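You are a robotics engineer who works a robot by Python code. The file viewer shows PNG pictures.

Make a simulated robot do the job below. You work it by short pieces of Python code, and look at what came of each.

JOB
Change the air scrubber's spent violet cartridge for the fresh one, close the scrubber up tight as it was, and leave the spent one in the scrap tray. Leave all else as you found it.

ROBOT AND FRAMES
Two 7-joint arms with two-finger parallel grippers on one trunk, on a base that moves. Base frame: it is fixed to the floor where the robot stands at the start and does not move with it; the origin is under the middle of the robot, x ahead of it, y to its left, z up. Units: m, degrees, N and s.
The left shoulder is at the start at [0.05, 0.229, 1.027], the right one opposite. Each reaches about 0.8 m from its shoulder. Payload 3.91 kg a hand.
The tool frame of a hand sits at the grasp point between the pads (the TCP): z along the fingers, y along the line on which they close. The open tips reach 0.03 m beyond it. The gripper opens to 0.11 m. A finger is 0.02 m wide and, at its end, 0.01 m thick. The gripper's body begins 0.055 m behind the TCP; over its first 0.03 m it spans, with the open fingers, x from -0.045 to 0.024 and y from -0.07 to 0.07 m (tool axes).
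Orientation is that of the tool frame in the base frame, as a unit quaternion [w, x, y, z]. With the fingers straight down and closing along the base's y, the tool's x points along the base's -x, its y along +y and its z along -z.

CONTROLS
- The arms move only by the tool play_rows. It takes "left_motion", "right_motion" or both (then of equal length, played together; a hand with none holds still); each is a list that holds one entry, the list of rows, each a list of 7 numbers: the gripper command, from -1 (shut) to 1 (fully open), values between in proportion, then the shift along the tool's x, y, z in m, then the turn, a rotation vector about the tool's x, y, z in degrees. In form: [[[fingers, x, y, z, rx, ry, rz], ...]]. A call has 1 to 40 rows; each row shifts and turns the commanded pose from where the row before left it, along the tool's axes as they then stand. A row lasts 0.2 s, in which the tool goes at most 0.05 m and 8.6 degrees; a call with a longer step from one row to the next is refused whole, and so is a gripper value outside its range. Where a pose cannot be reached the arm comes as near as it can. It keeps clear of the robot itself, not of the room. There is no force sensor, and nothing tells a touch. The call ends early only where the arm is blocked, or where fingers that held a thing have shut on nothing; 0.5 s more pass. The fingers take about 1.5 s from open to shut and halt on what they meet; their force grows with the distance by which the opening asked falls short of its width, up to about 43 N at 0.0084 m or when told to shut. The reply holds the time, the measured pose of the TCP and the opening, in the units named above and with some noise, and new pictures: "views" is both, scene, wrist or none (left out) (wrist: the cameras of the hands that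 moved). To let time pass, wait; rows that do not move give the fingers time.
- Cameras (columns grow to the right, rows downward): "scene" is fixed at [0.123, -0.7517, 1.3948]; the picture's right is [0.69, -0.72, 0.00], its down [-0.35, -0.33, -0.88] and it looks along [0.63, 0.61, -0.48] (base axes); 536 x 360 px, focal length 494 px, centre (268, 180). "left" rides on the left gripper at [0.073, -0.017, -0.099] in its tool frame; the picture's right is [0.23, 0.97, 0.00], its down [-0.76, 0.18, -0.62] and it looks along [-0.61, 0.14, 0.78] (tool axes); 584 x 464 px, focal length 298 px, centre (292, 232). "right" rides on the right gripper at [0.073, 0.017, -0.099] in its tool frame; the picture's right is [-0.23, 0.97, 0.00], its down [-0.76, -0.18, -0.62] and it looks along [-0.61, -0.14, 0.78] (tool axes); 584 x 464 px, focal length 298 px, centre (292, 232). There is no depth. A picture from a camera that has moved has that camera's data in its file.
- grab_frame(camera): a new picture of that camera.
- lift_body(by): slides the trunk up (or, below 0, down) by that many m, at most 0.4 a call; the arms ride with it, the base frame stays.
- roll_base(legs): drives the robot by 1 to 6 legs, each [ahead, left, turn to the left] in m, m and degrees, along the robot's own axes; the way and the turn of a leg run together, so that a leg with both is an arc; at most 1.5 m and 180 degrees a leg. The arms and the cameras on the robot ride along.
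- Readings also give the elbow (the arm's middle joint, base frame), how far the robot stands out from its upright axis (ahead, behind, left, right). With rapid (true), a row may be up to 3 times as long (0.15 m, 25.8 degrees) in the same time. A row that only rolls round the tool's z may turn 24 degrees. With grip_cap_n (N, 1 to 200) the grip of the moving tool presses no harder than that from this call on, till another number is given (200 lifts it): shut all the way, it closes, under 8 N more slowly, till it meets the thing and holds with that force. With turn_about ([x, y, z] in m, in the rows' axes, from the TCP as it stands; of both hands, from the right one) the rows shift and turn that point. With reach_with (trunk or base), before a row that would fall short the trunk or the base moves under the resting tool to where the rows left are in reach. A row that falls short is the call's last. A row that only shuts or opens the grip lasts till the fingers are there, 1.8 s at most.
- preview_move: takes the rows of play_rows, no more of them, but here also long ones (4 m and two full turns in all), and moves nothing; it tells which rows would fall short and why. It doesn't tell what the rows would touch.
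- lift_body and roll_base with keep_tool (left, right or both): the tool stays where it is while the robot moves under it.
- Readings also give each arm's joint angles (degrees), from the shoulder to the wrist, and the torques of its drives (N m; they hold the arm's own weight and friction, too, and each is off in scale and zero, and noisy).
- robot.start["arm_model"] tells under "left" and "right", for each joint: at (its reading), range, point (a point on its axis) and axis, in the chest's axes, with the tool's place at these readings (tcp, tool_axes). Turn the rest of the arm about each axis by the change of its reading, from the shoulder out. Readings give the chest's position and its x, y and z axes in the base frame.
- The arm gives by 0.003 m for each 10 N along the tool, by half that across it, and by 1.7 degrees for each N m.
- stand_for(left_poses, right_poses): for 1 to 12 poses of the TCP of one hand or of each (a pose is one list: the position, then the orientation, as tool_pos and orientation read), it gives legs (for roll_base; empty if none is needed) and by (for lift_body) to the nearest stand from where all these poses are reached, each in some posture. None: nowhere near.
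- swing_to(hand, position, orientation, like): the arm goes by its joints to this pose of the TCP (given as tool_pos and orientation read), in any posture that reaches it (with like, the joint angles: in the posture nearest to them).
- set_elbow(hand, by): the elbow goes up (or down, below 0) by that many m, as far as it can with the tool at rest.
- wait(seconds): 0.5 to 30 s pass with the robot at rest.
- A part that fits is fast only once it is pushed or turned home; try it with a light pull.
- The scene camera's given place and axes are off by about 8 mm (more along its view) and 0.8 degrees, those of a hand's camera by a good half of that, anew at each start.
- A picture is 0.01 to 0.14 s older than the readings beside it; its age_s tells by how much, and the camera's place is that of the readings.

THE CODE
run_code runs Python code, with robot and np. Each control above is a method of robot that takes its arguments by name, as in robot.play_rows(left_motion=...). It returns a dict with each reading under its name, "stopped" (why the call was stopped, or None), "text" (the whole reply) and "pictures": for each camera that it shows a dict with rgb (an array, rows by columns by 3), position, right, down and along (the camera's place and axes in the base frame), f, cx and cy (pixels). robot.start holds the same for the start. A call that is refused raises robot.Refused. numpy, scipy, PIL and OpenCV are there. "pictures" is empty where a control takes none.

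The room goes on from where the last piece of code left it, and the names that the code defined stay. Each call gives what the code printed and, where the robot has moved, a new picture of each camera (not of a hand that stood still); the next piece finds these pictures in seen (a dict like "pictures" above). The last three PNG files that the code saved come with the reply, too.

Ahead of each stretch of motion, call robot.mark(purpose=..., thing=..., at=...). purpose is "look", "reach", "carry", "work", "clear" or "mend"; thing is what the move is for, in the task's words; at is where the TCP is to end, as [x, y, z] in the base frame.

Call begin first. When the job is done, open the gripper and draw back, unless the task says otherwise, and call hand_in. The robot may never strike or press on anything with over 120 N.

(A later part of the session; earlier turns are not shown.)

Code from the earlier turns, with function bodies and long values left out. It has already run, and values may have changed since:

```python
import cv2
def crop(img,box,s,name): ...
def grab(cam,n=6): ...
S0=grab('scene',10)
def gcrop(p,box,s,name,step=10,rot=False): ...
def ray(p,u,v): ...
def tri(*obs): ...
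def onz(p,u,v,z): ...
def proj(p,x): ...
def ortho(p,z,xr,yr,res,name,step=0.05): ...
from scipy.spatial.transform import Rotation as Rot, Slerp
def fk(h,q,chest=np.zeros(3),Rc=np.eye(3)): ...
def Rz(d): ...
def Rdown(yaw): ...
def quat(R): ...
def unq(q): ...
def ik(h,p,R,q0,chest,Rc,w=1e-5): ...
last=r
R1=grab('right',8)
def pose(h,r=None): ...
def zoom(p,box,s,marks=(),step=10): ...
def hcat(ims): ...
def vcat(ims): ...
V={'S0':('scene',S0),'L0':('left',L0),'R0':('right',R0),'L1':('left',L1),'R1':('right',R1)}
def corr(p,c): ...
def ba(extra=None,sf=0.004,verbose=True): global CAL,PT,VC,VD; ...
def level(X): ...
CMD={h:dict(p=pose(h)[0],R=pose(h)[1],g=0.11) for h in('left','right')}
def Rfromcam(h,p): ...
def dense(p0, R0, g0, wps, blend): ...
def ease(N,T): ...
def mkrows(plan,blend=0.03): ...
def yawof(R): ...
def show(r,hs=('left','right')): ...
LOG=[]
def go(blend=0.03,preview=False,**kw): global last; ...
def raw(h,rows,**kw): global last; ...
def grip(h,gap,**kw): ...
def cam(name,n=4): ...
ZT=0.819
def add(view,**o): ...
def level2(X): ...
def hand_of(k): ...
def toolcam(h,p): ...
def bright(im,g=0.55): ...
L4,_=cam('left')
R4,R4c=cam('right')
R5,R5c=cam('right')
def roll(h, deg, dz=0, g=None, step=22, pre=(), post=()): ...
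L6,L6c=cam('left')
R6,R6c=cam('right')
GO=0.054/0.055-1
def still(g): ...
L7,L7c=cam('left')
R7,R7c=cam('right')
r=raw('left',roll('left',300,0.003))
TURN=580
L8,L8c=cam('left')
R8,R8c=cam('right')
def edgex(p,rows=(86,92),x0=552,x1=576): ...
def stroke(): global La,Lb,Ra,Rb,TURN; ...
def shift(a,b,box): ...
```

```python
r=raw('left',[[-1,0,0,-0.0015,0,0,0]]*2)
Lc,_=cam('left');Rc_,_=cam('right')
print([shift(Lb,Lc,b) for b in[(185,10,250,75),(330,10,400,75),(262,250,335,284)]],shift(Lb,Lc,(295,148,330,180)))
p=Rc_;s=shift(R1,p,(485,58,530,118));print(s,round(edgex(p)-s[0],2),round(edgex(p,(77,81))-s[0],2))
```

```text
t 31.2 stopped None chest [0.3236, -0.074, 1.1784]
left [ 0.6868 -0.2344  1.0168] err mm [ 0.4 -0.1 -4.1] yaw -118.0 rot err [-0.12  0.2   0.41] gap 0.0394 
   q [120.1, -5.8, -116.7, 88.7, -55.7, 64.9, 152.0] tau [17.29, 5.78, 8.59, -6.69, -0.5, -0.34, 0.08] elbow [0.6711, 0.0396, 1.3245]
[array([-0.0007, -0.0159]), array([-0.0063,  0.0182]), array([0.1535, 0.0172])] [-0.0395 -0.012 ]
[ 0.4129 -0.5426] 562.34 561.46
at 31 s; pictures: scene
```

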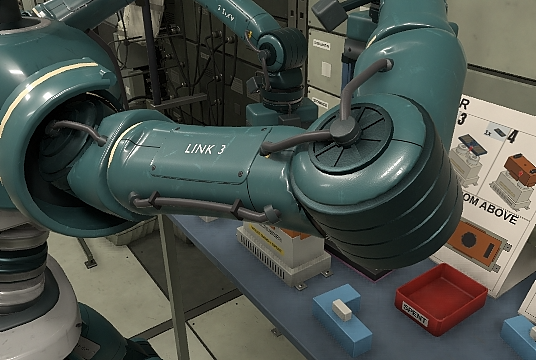

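```python
def stroke():
    global TURN,Ra,Rb,La,Lb
    zg=1.0126+TURN/360*0.00125
    dz=zg-CMD['left']['p'][2]
    r=raw('left',roll('left',-300,0,g=0.054,step=23.5,pre=[[-1,0,0,-dz,0,0,0],still(GO)],post=[still(-1)]))
    La,_=cam('left');Ra,_=cam('right');Lp=Lb
    assert not r['stopped'] and 0.038<r['left_finger_gap']<0.042
    r=raw('left',roll('left',300,0.004));TURN+=300
    Lb,_=cam('left');Rb,_=cam('right')
    print(TURN,'hand rise mm',-shift(Lp,Lb,(262,250,335,284))[1]/1.11,'knob in hand',shift(Lp,Lb,(295,148,330,180)))
    for p in(Ra,Rb):
        s=shift(R1,p,(485,58,530,118));print(s,round(edgex(p)-s[0],2),round(edgex(p,(77,81))-s[0],2))
    hcat([bright(zoom(p,(540,40,584,120),8,step=5)) for p in(Ra,Rb)]+[bright(ortho(toolcam('left',Lb),0.013,(-.04,.04),(-.04,.04),0.000125,None,0.01))]).save('a.png')
    return r
r=stroke()
```

```text
t 35.9 stopped None chest [0.3231, -0.0737, 1.1785]
left [ 0.6871 -0.2343  1.0166] err mm [0.7 0.  0.9] yaw -58.6 rot err [ 0.    0.   -0.17] gap 0.0391 
   q [98.1, 0.0, -93.4, 88.7, -82.0, 86.9, -139.6] tau [13.09, 1.21, 6.71, -0.33, 0.02, -0.07, 0.11] elbow [0.7118, 0.0637, 1.2205]
t 39.5 stopped None chest [0.3236, -0.0738, 1.1772]
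left [ 0.6865 -0.235   1.0166] err mm [ 0.1 -0.7 -3.1] yaw -118.4 rot err [-0.26 -0.02 -0.01] gap 0.039 
   q [119.7, -5.5, -116.2, 89.0, -56.6, 65.1, 152.3] tau [15.92, 4.85, 6.84, -4.67, -0.09, -0.03, 0.16] elbow [0.6724, 0.0426, 1.3231]
1180 hand rise mm 0.7744041649070945 knob in hand [-0.5479  0.3184]
[ 0.1289 -0.2417] 561.28 560.88
[ 0.3017 -0.4882] 562.98 562.07
at 39 s; pictures: scene, a.png
```

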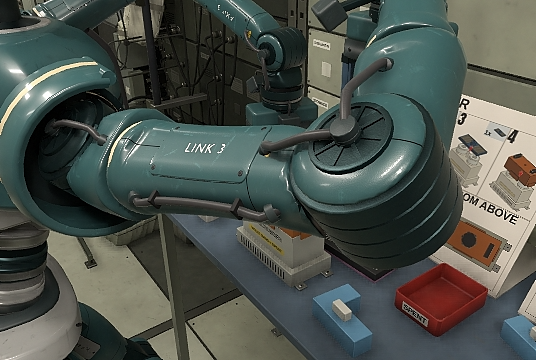

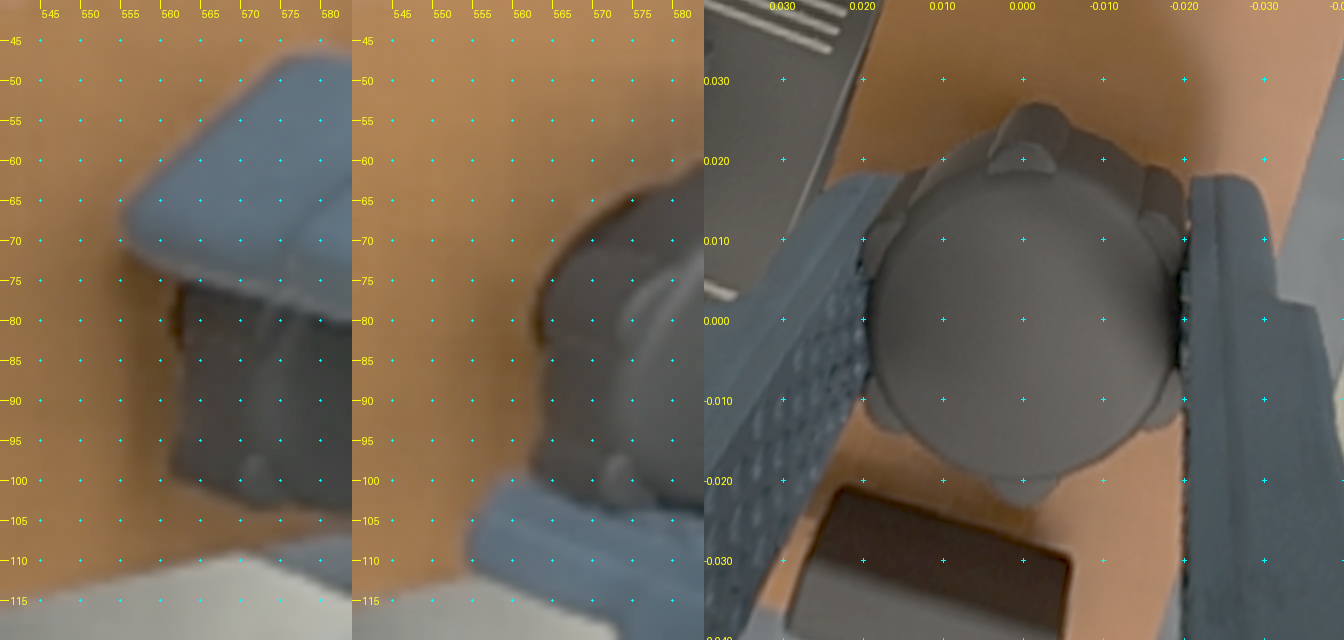

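```python
def stroke():
    global TURN,Ra,Rb,La,Lb
    zg=1.0123+TURN/360*0.00105
    dz=zg-CMD['left']['p'][2]
    r=raw('left',roll('left',-300,0,g=0.054,step=23.5,pre=[[-1,0,0,-dz,0,0,0],still(GO)],post=[still(-1)]))
    La,_=cam('left');Ra,_=cam('right');Lp=Lb
    assert not r['stopped'] and 0.037<r['left_finger_gap']<0.042
    r=raw('left',roll('left',300,0.004));TURN+=300
    Lb,_=cam('left');Rb,_=cam('right')
    rise=-shift(Lp,Lb,(262,250,335,284))[1]/1.11
    print(TURN,'hand rise mm',rise,'knob in hand',shift(Lp,Lb,(295,148,330,180)))
    for p in(Ra,Rb):
        s=shift(R1,p,(485,58,530,118));print(s,round(edgex(p)-s[0],2),round(edgex(p,(77,81))-s[0],2))
    hcat([bright(zoom(p,(540,40,584,120),8,step=5)) for p in(Ra,Rb)]+[bright(ortho(toolcam('left',Lb),0.013,(-.04,.04),(-.04,.04),0.000125,None,0.01))]).save('a.png')
    return r,rise
for i in range(2):
    r,rise=stroke()
    if r['stopped'] or rise>1.5 or r['left_tool_pos'][2]-CMD['left']['p'][2]>-0.001:break
```

```text
t 44.1 stopped None chest [0.3231, -0.0737, 1.1769]
left [ 0.6883 -0.2346  1.0164] err mm [ 1.9 -0.3  0.7] yaw -58.5 rot err [ 0.    0.   -0.11] gap 0.039 
   q [97.8, 0.1, -93.0, 88.6, -82.2, 87.2, -139.7] tau [13.12, 1.1, 6.41, -0.65, -0.1, 0.12, 0.18] elbow [0.712, 0.066, 1.2212]
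t 47.7 stopped None chest [0.3229, -0.0753, 1.1775]
left [ 0.6866 -0.2345  1.0197] err mm [ 0.2 -0.2 -0. ] yaw -118.0 rot err [-0.1  -0.06  0.41] gap 0.039 
   q [120.3, -5.7, -116.3, 88.5, -55.8, 65.5, 152.1] tau [12.95, 3.87, 4.62, -2.96, -0.26, 0.12, 0.21] elbow [0.6735, 0.0432, 1.3245]
1480 hand rise mm 2.4675523912584456 knob in hand [ 0.1889 -0.523 ]
[ 0.1888 -0.191 ] 562.63 561.75
[ 0.0754 -0.2201] 566.45 565.24
at 48 s; pictures: scene, left, a.png
```

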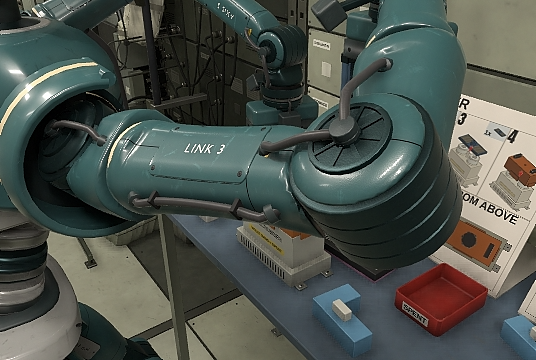

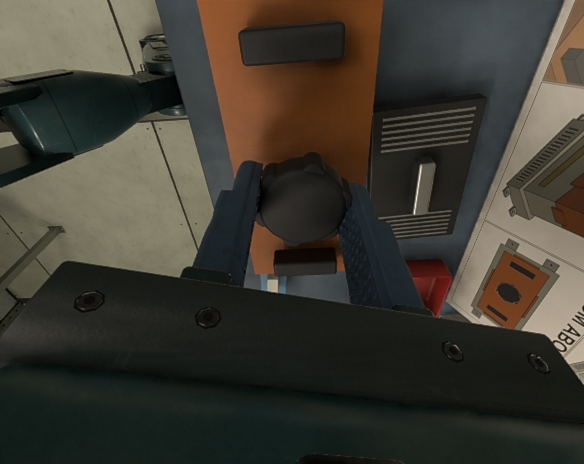

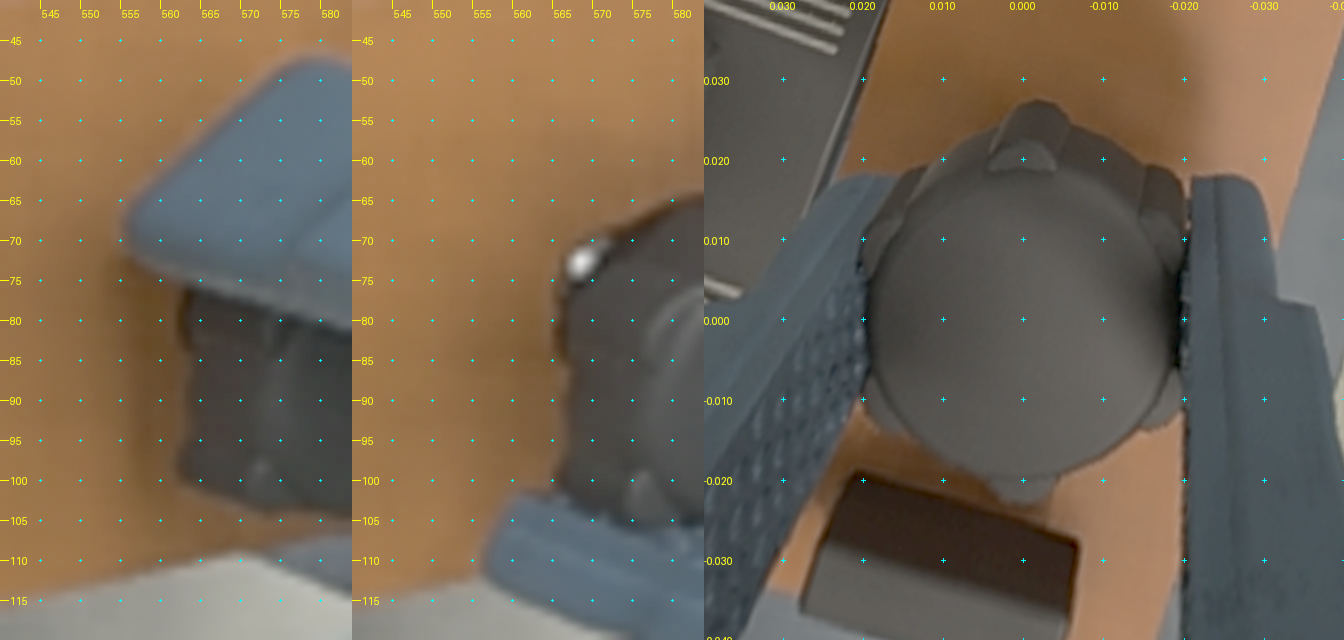

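```python
KNOB_FREE=dict(CMD['left']);LKF=Lb
ba(level2)
for n in ['boltFR','cFR','cFL','cBL','cBR','clFR','fresh']:print(n,PT[n])
C0=(PT['cFR']+PT['cBR']+PT['cFL']+PT['cBL'])/4;print(C0)
d=(PT['cFL']-PT['cFR']+PT['cBL']-PT['cBR'])/2;TH=-np.degrees(np.arctan2(d[0],d[1]));print(TH)
RT=Rz(TH);O=np.array([C0[0],C0[1],0])
def W(a,b,z):return O+RT@np.array([a,b,z])
def AB(p):return RT.T@(np.array(p)-O)
def tcam(p):
    q=dict(p);q['position']=AB(p['position'])
    for k in('right','down','along'):q[k]=RT.T@p[k]
    return q
print('fresh',AB(PT['fresh']))
ortho(tcam(VC['L1']),ZT,(-0.08,0.22),(-0.05,0.35),0.0004,'a.png',0.02)
ortho(tcam(VC['R1']),ZT,(-0.12,0.22),(-0.42,-0.02),0.0004,'b.png',0.02)
print('plinth bottom',tri((VC['S0'],291.5,287),(VC['R1'],424.5,28.5),(VC['L0'],52,181.5)))
print('planter',AB(onz(VC['S0'],207,222.5,ZT)),AB(onz(VC['S0'],233.5,211.5,ZT)),AB(tri((VC['S0'],207,222.5),(VC['L0'],232.5,232))[0]))
```

```text
cost 57.86095666755477 tip [-0.0004  0.0012]
[[-0.0028  0.0019  0.0038  0.0066 -0.003   0.012   0.002 ]
 [-0.0034 -0.0011 -0.0004 -0.0026 -0.007  -0.0005  0.0025]
 [-0.0009  0.0001  0.0013  0.001  -0.0063 -0.0009  0.0021]]
res boltFR L0 [0.0745 1.0743]
boltFR [ 0.6381 -0.3242  0.8235]
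cFR [ 0.6366 -0.3039  0.9725]
cFL [ 0.6666 -0.1509  0.9729]
cBL [ 0.7373 -0.1645  0.9728]
cBR [ 0.7072 -0.3176  0.9728]
clFR [ 0.6369 -0.3031  0.9143]
fresh [ 0.8233 -0.1597  0.9149]
[ 0.6869 -0.2342  0.9728]
-11.12597136119489
fresh [0.1194 0.0994 0.9149]
plinth bottom (array([ 0.6263, -0.3112,  0.821 ]), [0.0013, 0.0012, 0.0003])
planter [-0.0614  0.1804  0.819 ] [0.0065 0.1846 0.819 ] [-0.0634  0.1759  0.8226]
at 48 s; pictures: a.png, b.png
```

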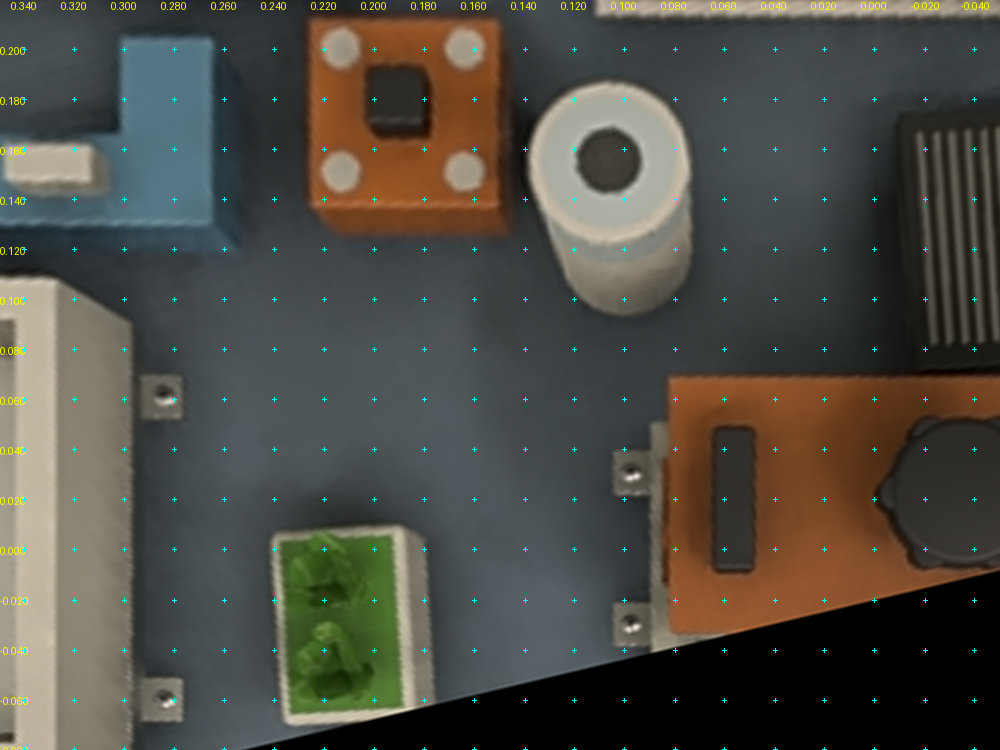

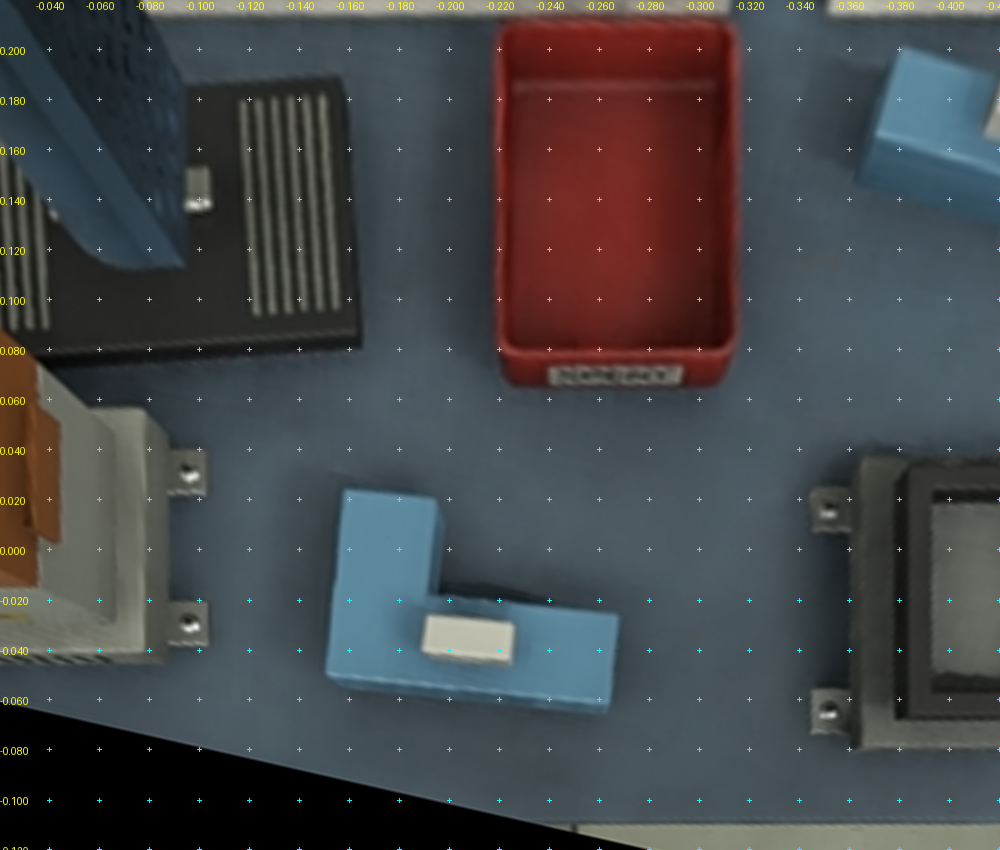

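```python
ZT=0.8205
KP=W(-0.015,0.146,0)
p0=CMD['left']['p']
wp=[dict(p=[p0[0],p0[1],1.03],v=0.01,b=0),dict(p=[p0[0],p0[1],1.06],v=0.025,b=0.02),dict(p=W(-0.015,0.155,1.06),R=Rdown(256),b=0.05),dict(p=KP+[0,0,0.90],v=0.035)]
go(left=wp,preview=True)
ch=np.array(last['chest position']);Rc=np.array(last['chest axes']).T
print(ik('left',KP+[0,0,0.86],Rdown(256),np.array(last['left_joint angles']),ch,Rc))
```

```text
12 every row is in reach
(array([ 109.486 ,    9.0533, -137.2718,  108.8593,  -81.6578,   43.2698,  174.4963]), np.float64(2.0658502606543253e-06))
at 48 s; pictures: scene
```

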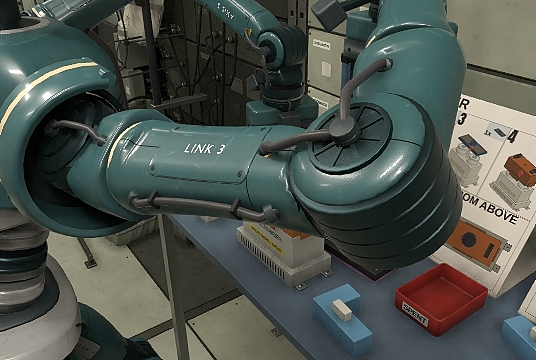

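```python
KP=W(-0.012,0.147,0)
for y in(248,252,258):
    wp=[dict(p=[p0[0],p0[1],1.03],v=0.01,b=0),dict(p=[p0[0],p0[1],1.06],v=0.025,b=0.02),dict(p=W(-0.012,0.158,1.06),R=Rdown(y),b=0.05),dict(p=KP+[0,0,0.858],v=0.035)]
    go(left=wp,preview=True)
S1=grab('scene')
hcat([zoom(S0,(0,0,100,140),6),zoom(S1,(240,0,340,140),6)]).save('a.png')
```

```text
13 every row is in reach
13 every row is in reach
13 every row is in reach
at 48 s; pictures: scene, a.png
```

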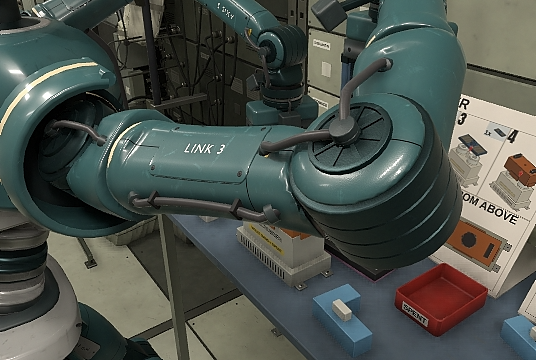

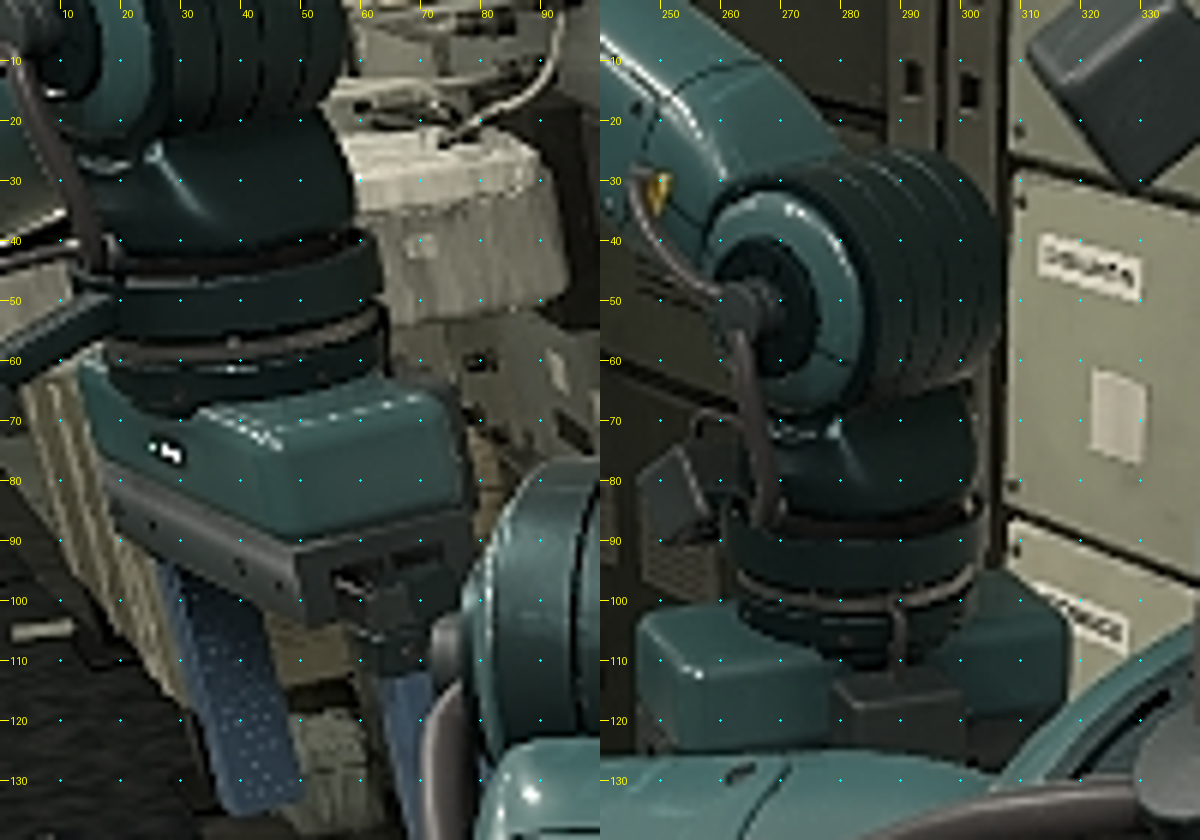

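```python
KP=W(-0.012,0.145,0)
robot.mark(purpose='carry',thing='scrubber knob (set aside on the bench)',at=[float(KP[0]),float(KP[1]),0.86])
wp=[dict(p=[p0[0],p0[1],1.03],v=0.01,b=0),dict(p=[p0[0],p0[1],1.06],v=0.025,b=0.02),dict(p=W(-0.012,0.152,1.06),b=0.05),dict(p=KP+[0,0,0.875],v=0.03)]
r=go(left=wp)
L9,L9c=cam('left');R9,R9c=cam('right')
gcrop(R9,(480,20,584,140),9,'a.png',10)
gcrop(L9,(100,0,500,320),3.4,'b.png',20)
```

```text
rows 13
t 50.6 stopped None chest [0.3229, -0.0752, 1.1775]
left [ 0.7028 -0.0904  0.8755] err mm [-0.3 -0.8  0.5] yaw -118.2 rot err [ 0.12 -0.2   0.25] gap 0.039 
   q [110.1, 11.0, -134.5, 109.5, -81.2, 46.6, 159.5] tau [12.35, 0.48, 5.15, -1.29, 0.02, 0.04, 0.07] elbow [0.7134, 0.1304, 1.2685]
at 51 s; pictures: scene, left, a.png, b.png
```

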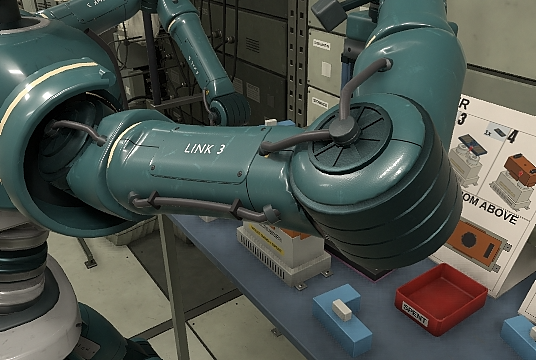

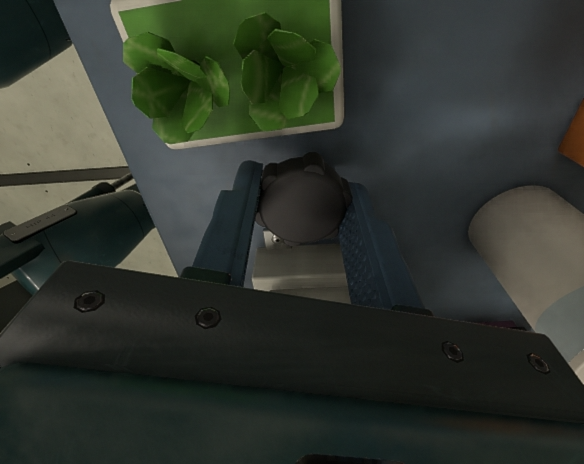

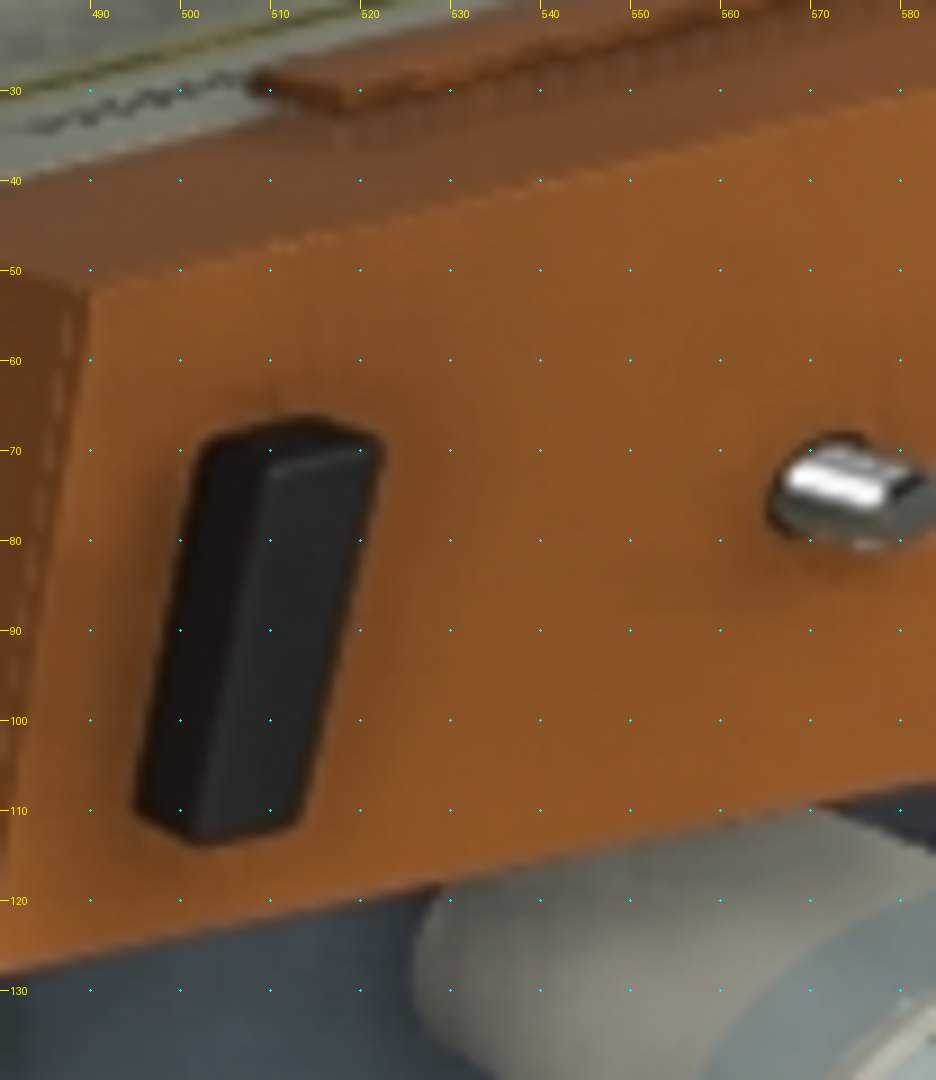

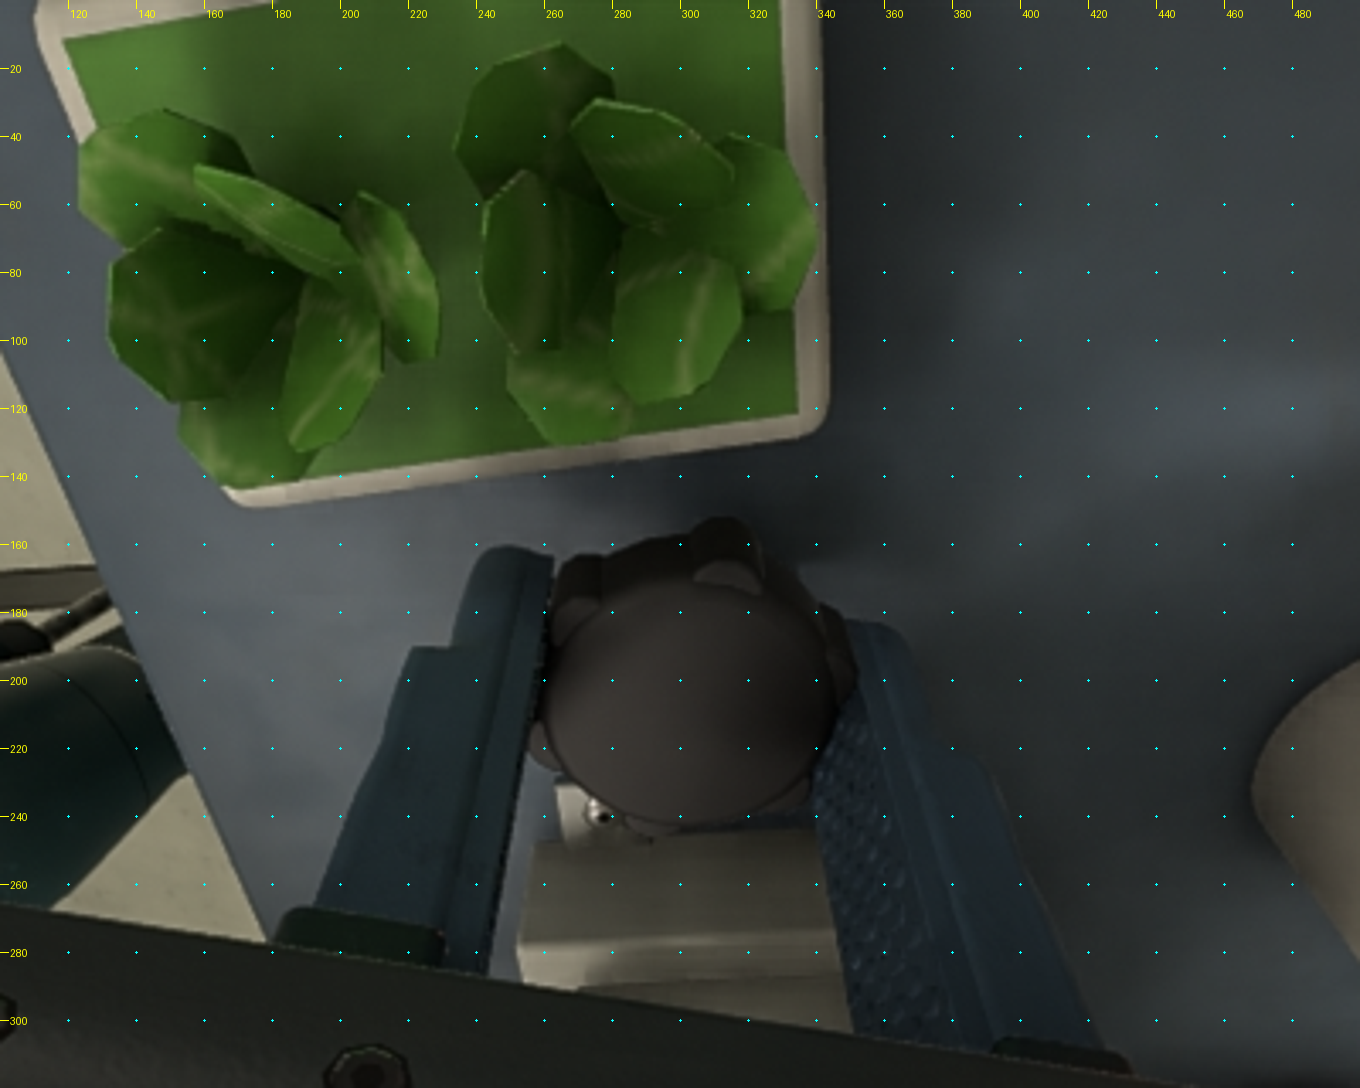

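```python
print(tri((L9c,276.5,238.7),(VC['L1'],312.3,11.6),(VC['L2'],396,28.3)))
r=go(left=[dict(p=KP+[0,0,0.859],v=0.008)])
L10,L10c=cam('left')
print(shift(L9,L10,(295,148,330,180)))
```

```text
(array([ 0.6764, -0.1331,  0.8249]), [0.0003, 0.0002, 0.0005])
rows 4
t 51.7 stopped None chest [0.3233, -0.0748, 1.1778]
left [ 0.7029 -0.0903  0.8608] err mm [-0.2 -0.7  1.8] yaw -118.2 rot err [ 0.12 -0.2   0.25] gap 0.039 
   q [106.0, 11.8, -133.1, 108.1, -85.1, 48.1, 160.8] tau [13.21, 1.02, 5.28, -0.6, -0.08, -0.08, 0.17] elbow [0.7186, 0.1361, 1.2515]
[ 0.0036 -0.3473]
at 52 s; pictures: scene, left
```

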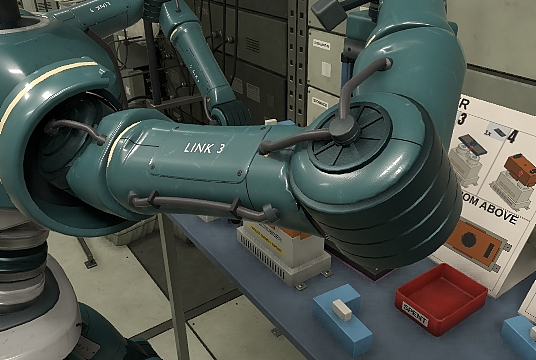

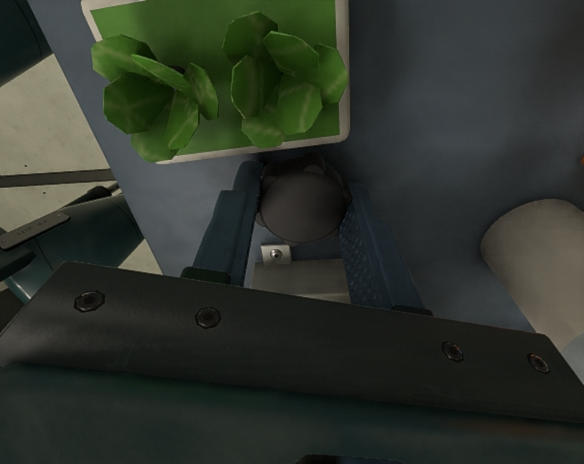

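```python
r=raw('left',[[-1,0,0,0.0012,0,0,0]])
L11,L11c=cam('left')
print(shift(L10,L11,(264,244,295,270)),shift(L10,L11,(300,100,360,145)))
```

```text
t 52.3 stopped None chest [0.3231, -0.0748, 1.1781]
left [ 0.7031 -0.0904  0.8607] err mm [-0.  -0.8  2.9] yaw -118.2 rot err [ 0.02 -0.26  0.25] gap 0.039 
   q [104.9, 12.8, -131.9, 108.1, -86.4, 49.5, 160.9] tau [12.15, 1.47, 4.75, -0.57, -0.01, -0.06, 0.04] elbow [0.7183, 0.1379, 1.2468]
[-0.5808  0.0733] [-0.9341  0.0157]
at 52 s; pictures: scene
```

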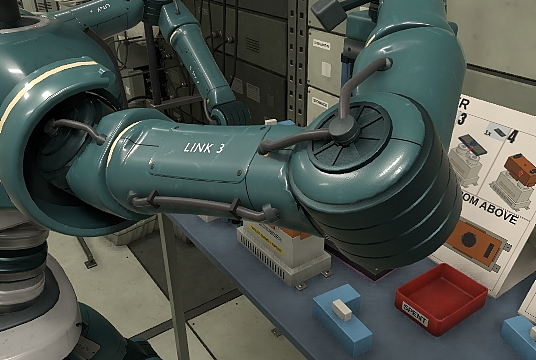

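```python
robot.mark(purpose='clear',thing='scrubber knob',at=[float(KP[0]),float(KP[1]),0.9])
r=raw('left',[[-1,0,0,-0.002,0,0,0],still(GO)])
KNOB_PARK=dict(CMD['left']);L12,L12c=cam('left')
print('knob moved px',shift(L11,L12,(270,200,335,250)))
YC=270+TH
wp=[dict(p=KP+[0,0,0.90],v=0.02,b=0),dict(p=W(-0.012,0.148,1.05),g=0.08,b=0.04),dict(p=W(0,0,1.045),R=Rdown(YC),g=0.095,b=0.02),dict(p=W(0,0,1.02),v=0.02)]
go(left=wp+[dict(p=W(0,0,0.975),b=0),dict(p=W(0,0,1.085)),dict(p=W(-0.05,0.42,1.085))],preview=True)
```

```text
t 53.0 stopped None chest [0.3232, -0.075, 1.178]
left [ 0.7031 -0.0906  0.8605] err mm [-0.  -1.   0.7] yaw -118.2 rot err [ 0.12 -0.2   0.25] gap 0.0541 
   q [105.1, 12.9, -131.8, 108.2, -86.2, 49.6, 160.9] tau [13.56, 1.38, 5.01, -0.23, 0.02, -0.02, 0.04] elbow [0.7186, 0.136, 1.2437]
knob moved px [ 0.2751 -1.1899]
26 every row is in reach
at 53 s; pictures: scene, left
```

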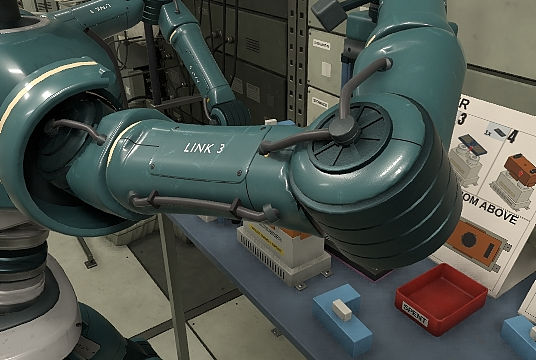

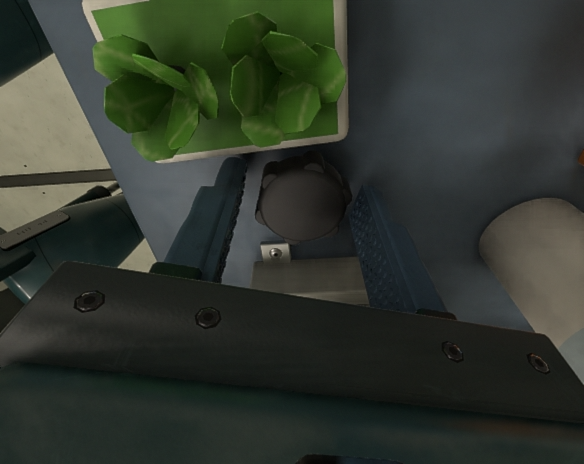

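```python
robot.mark(purpose='reach',thing='scrubber cover',at=[float(x) for x in W(0,0,0.975)])
wp=[dict(p=KP+[0,0,0.90],v=0.02,b=0),dict(p=W(-0.012,0.148,1.05),g=0.08,b=0.04),dict(p=W(0,0,1.045),R=Rdown(YC),g=0.095,b=0.02),dict(p=W(0,0,0.976),g=0.09,v=0.02)]
r=go(left=wp)
L13,L13c=cam('left')
gcrop(L13,(100,0,500,320),3.4,'b.png',20)
ortho(toolcam('left',L13),r['left_tool_pos'][2]-0.9728,(-.09,.09),(-.06,.06),0.0002,'a.png',0.01)
```

```text
rows 14
t 56.3 stopped None chest [0.3242, -0.0747, 1.1768]
left [ 0.6868 -0.2355  0.9768] err mm [-0.1 -1.3  0.8] yaw -101.1 rot err [ 0.07 -0.09  0.  ] gap 0.091 
   q [115.1, -7.0, -118.5, 88.6, -60.9, 62.2, 171.4] tau [12.88, 3.76, 5.01, -2.04, 0.03, -0.1, 0.1] elbow [0.6788, 0.0361, 1.2981]
at 56 s; pictures: scene, left, b.png, a.png
```

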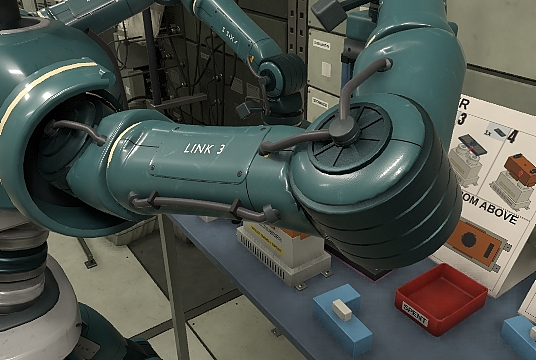

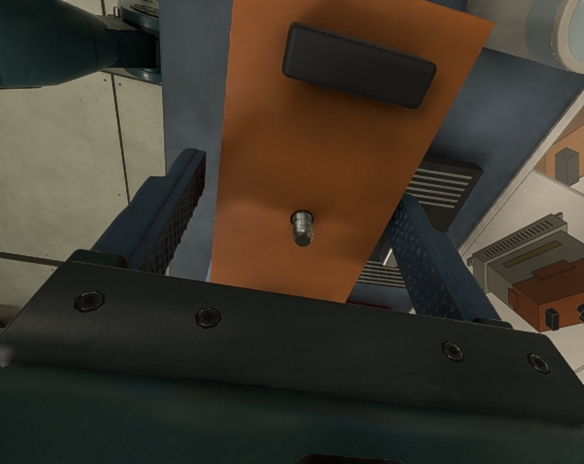

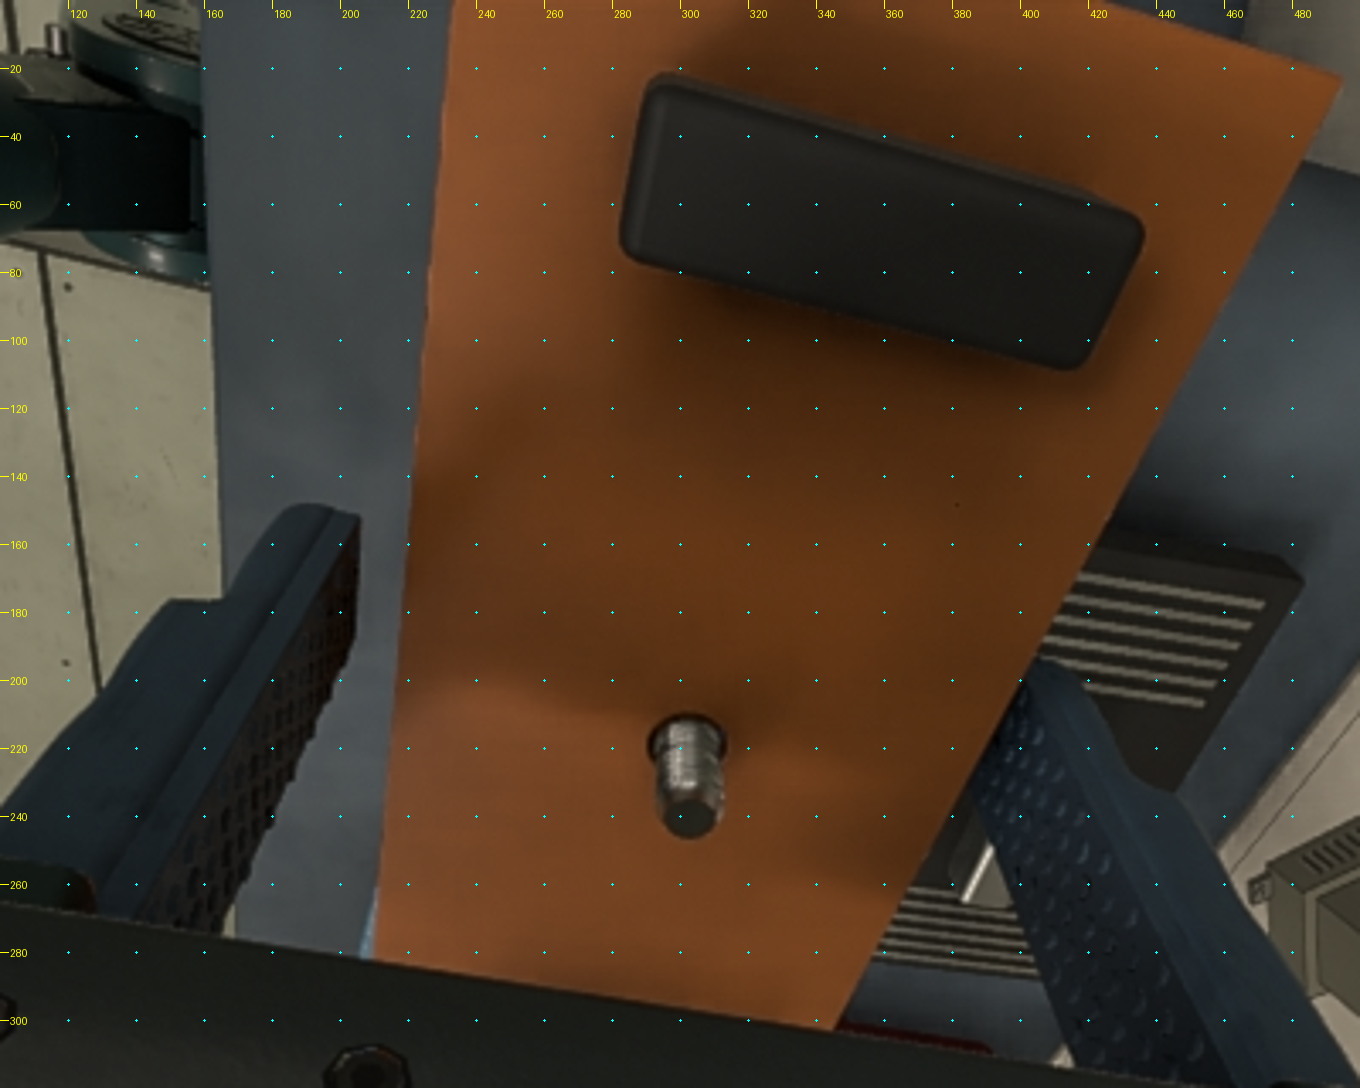

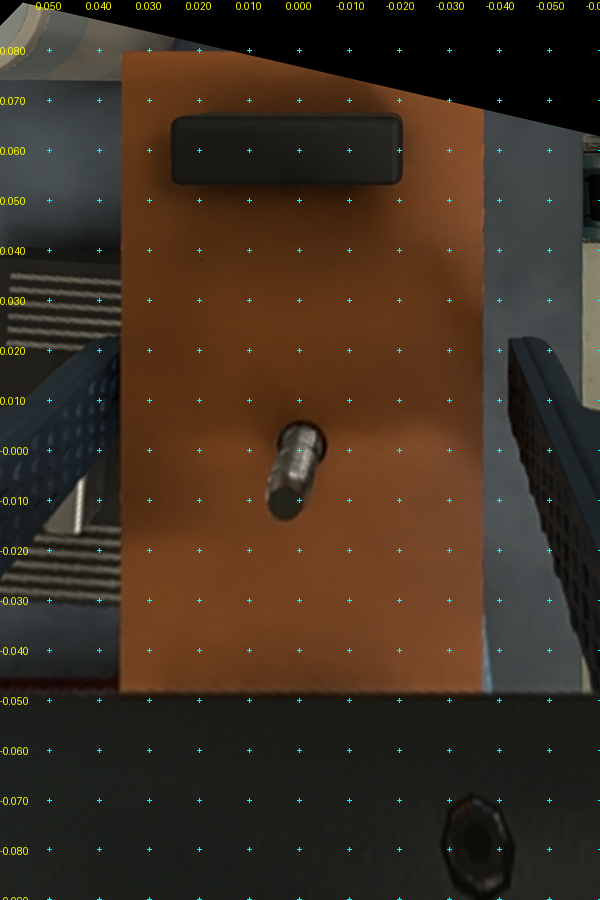

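```python
robot.mark(purpose='carry',thing='scrubber cover (lift off and hold aside)',at=[float(x) for x in W(-0.05,0.42,1.085)])
r=raw('left',[[0.078/0.055-1,0,-0.0005,0,0,0,0],still(-1)])
COVER_SEAT=dict(CMD['left']);COVER_SEAT_r=r;L14,L14c=cam('left');R14,R14c=cam('right')
assert 0.066<r['left_finger_gap']<0.075
pc0=COVER_SEAT['p']
r=go(left=[dict(p=pc0+[0,0,0.02],v=0.008,b=0),dict(p=pc0+[0,0,0.10],v=0.02)])
COVER_UP=dict(CMD['left']);COVER_UP_r=r;L15,L15c=cam('left');R15,R15c=cam('right')
gcrop(R15,(400,0,584,180),7,'b.png',10)
print(shift(L14,L15,(275,15,445,115)))
```

```text
t 57.6 stopped None chest [0.3242, -0.0747, 1.1768]
left [ 0.687  -0.2351  0.977 ] err mm [ 0.6 -1.   1. ] yaw -101.1 rot err [ 0.07 -0.09  0.  ] gap 0.072 
   q [115.1, -6.9, -118.5, 88.7, -60.9, 62.2, 171.4] tau [12.93, 2.87, 5.43, -2.31, 0.0, -0.01, 0.11] elbow [0.6788, 0.0361, 1.2981]
rows 9
t 59.8 stopped None chest [0.3243, -0.0747, 1.1768]
left [ 0.686  -0.2352  1.0759] err mm [-0.4 -1.1 -0.1] yaw -101.0 rot err [ 0.07 -0.09  0.09] gap 0.072 
   q [123.5, -3.6, -110.5, 86.3, -53.5, 73.3, 167.8] tau [12.99, 4.55, 5.89, -2.94, 0.08, -0.03, 0.06] elbow [0.6646, 0.0547, 1.3408]
[ 0.3158 -0.5551]
at 60 s; pictures: scene, left, b.png
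```

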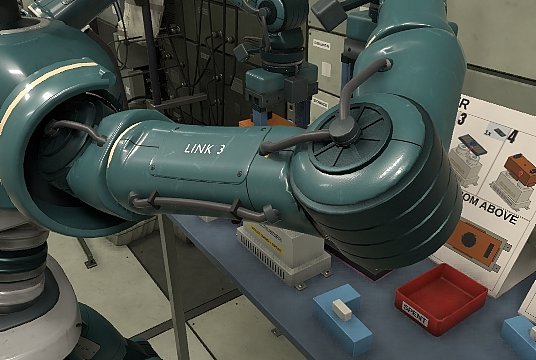

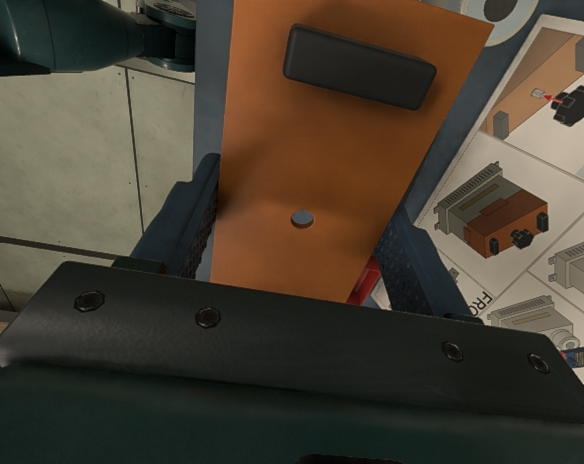

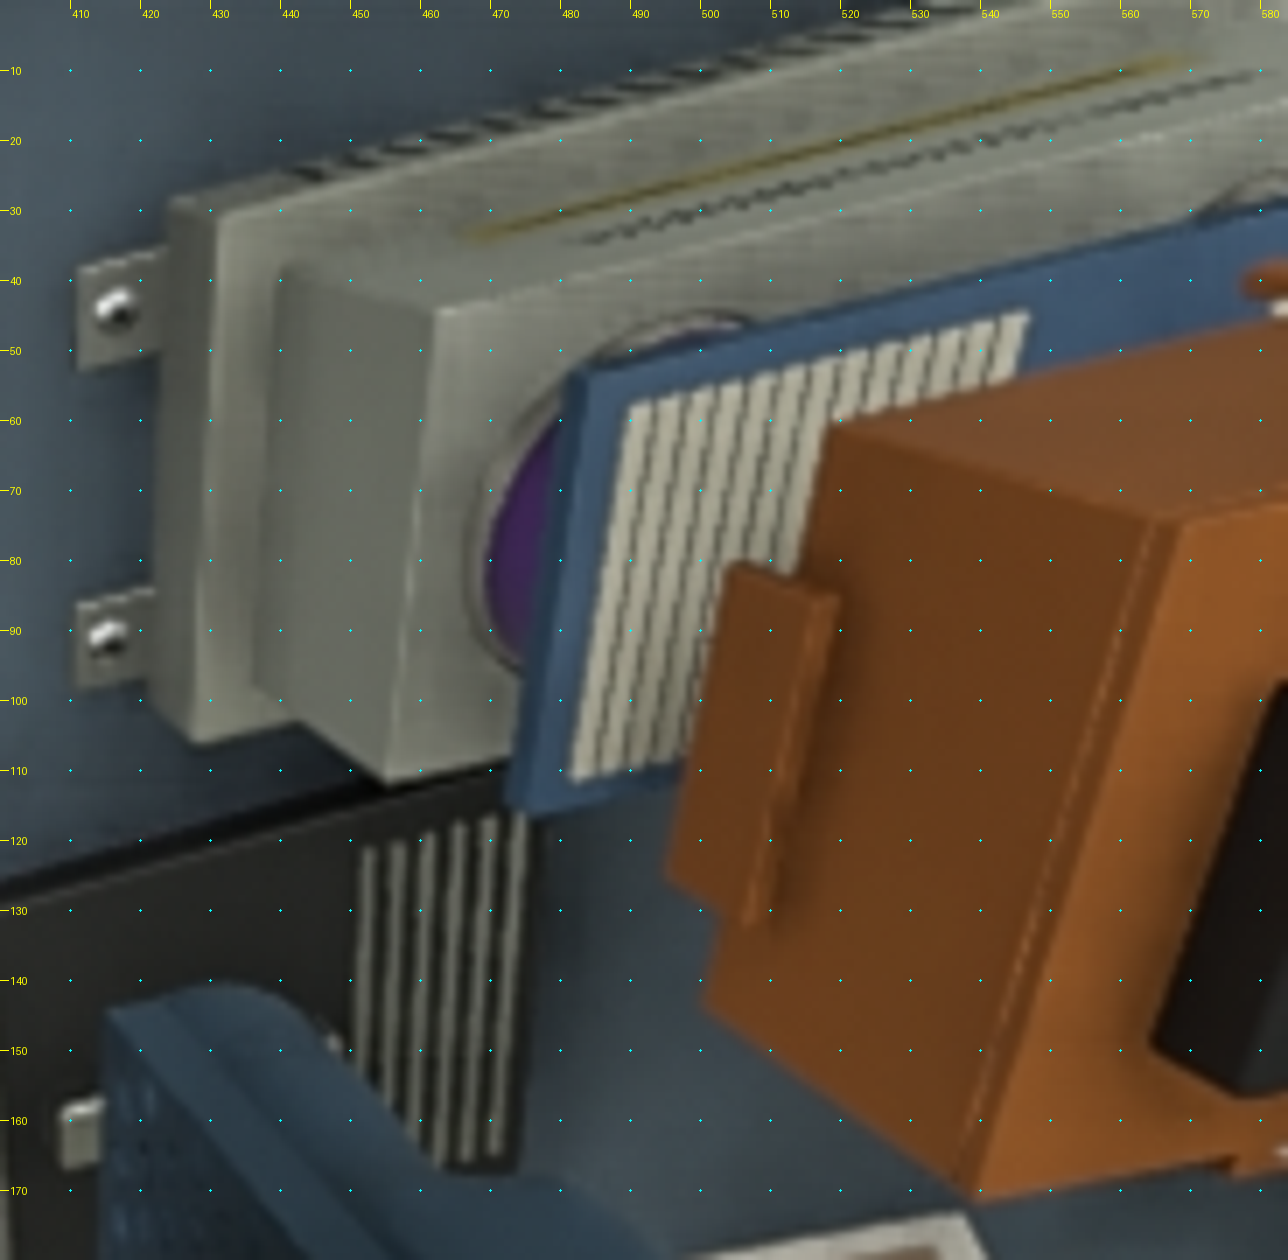

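```python
for z in(0.94,0.945,0.95,0.955):print(z,AB(onz(R15c,483.5,53.3,z)),AB(onz(R15c,475,117,z)))
YR=-90+TH
CMD['right']['p']=np.mean([l['right_tool_pos'] for l in LOG],0)
print(CMD['right']['p'],np.std([l['right_tool_pos'] for l in LOG],0),Rot.from_matrix([unq(l['right_orientation'])@CMD['right']['R'].T for l in LOG]).mean().as_rotvec(degrees=True))
pl=dict(left=[dict(p=W(-0.05,0.42,1.085))],right=[dict(p=W(0,0,1.07),R=Rdown(YR),g=0.08),dict(p=W(0,0,1.02),v=0.025)])
go(preview=True,**pl)
```

```text
0.94 [-0.0294 -0.0677  0.94  ] [ 0.0356 -0.0667  0.94  ]
0.945 [-0.0307 -0.0702  0.945 ] [ 0.0335 -0.0693  0.945 ]
0.95 [-0.0319 -0.0728  0.95  ] [ 0.0313 -0.0718  0.95  ]
0.955 [-0.0332 -0.0753  0.955 ] [ 0.0291 -0.0743  0.955 ]
[ 0.5928 -0.482   1.1947] [0.0002 0.0001 0.0001] [-0.0107 -0.1141  0.0111]
15 every row is in reach
at 60 s; pictures: scene
```

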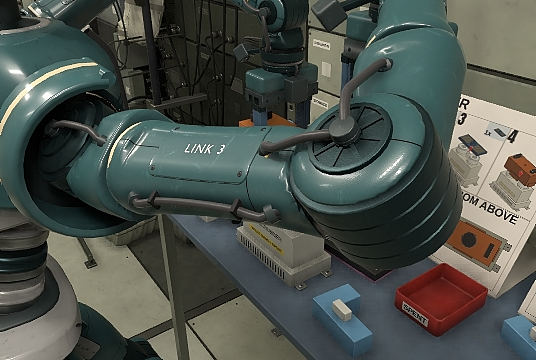

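```python
robot.mark(purpose='reach',thing='hold-down plate on the cartridges (cover goes aside in the left hand)',at=[float(x) for x in W(0,0,0.975)])
r=go(**pl)
R2,R2c=cam('right');S2,S2c=cam('scene');L16,L16c=cam('left')
gcrop(R2,(100,0,500,320),3.4,'b.png',20)
ortho(tcam(R2c),0.95,(-.06,.06),(-.1,.1),0.00016,'a.png',0.01)
gcrop(S2,(220,130,340,290),8,'c.png',10)
```

```text
rows 15
t 63.1 stopped None chest [0.3244, -0.0746, 1.1765]
left [0.7186 0.1866 1.0863] err mm [-0.3 -0.9  1.3] yaw -101.1 rot err [ 0.07 -0.09  0.  ] gap 0.072 
   q [138.6, 76.9, -122.8, 124.0, -73.5, 96.7, 134.6] tau [7.79, -5.63, 6.34, -0.71, -0.08, -0.05, 0.13] elbow [0.5357, 0.4223, 1.2343]
right [ 0.6875 -0.2329  1.0183] err mm [ 0.6  1.3 -1.7] yaw -101.0 rot err [-0.23  0.1   0.09] gap 0.08 
   q [116.9, 28.8, -114.1, 113.7, -71.8, 72.1, -12.7] tau [11.69, -0.57, 5.9, -1.4, -0.01, -0.12, 0.06] elbow [0.5519, -0.4875, 1.2974]
at 63 s; pictures: scene, right, left, b.png, a.png, c.png
```

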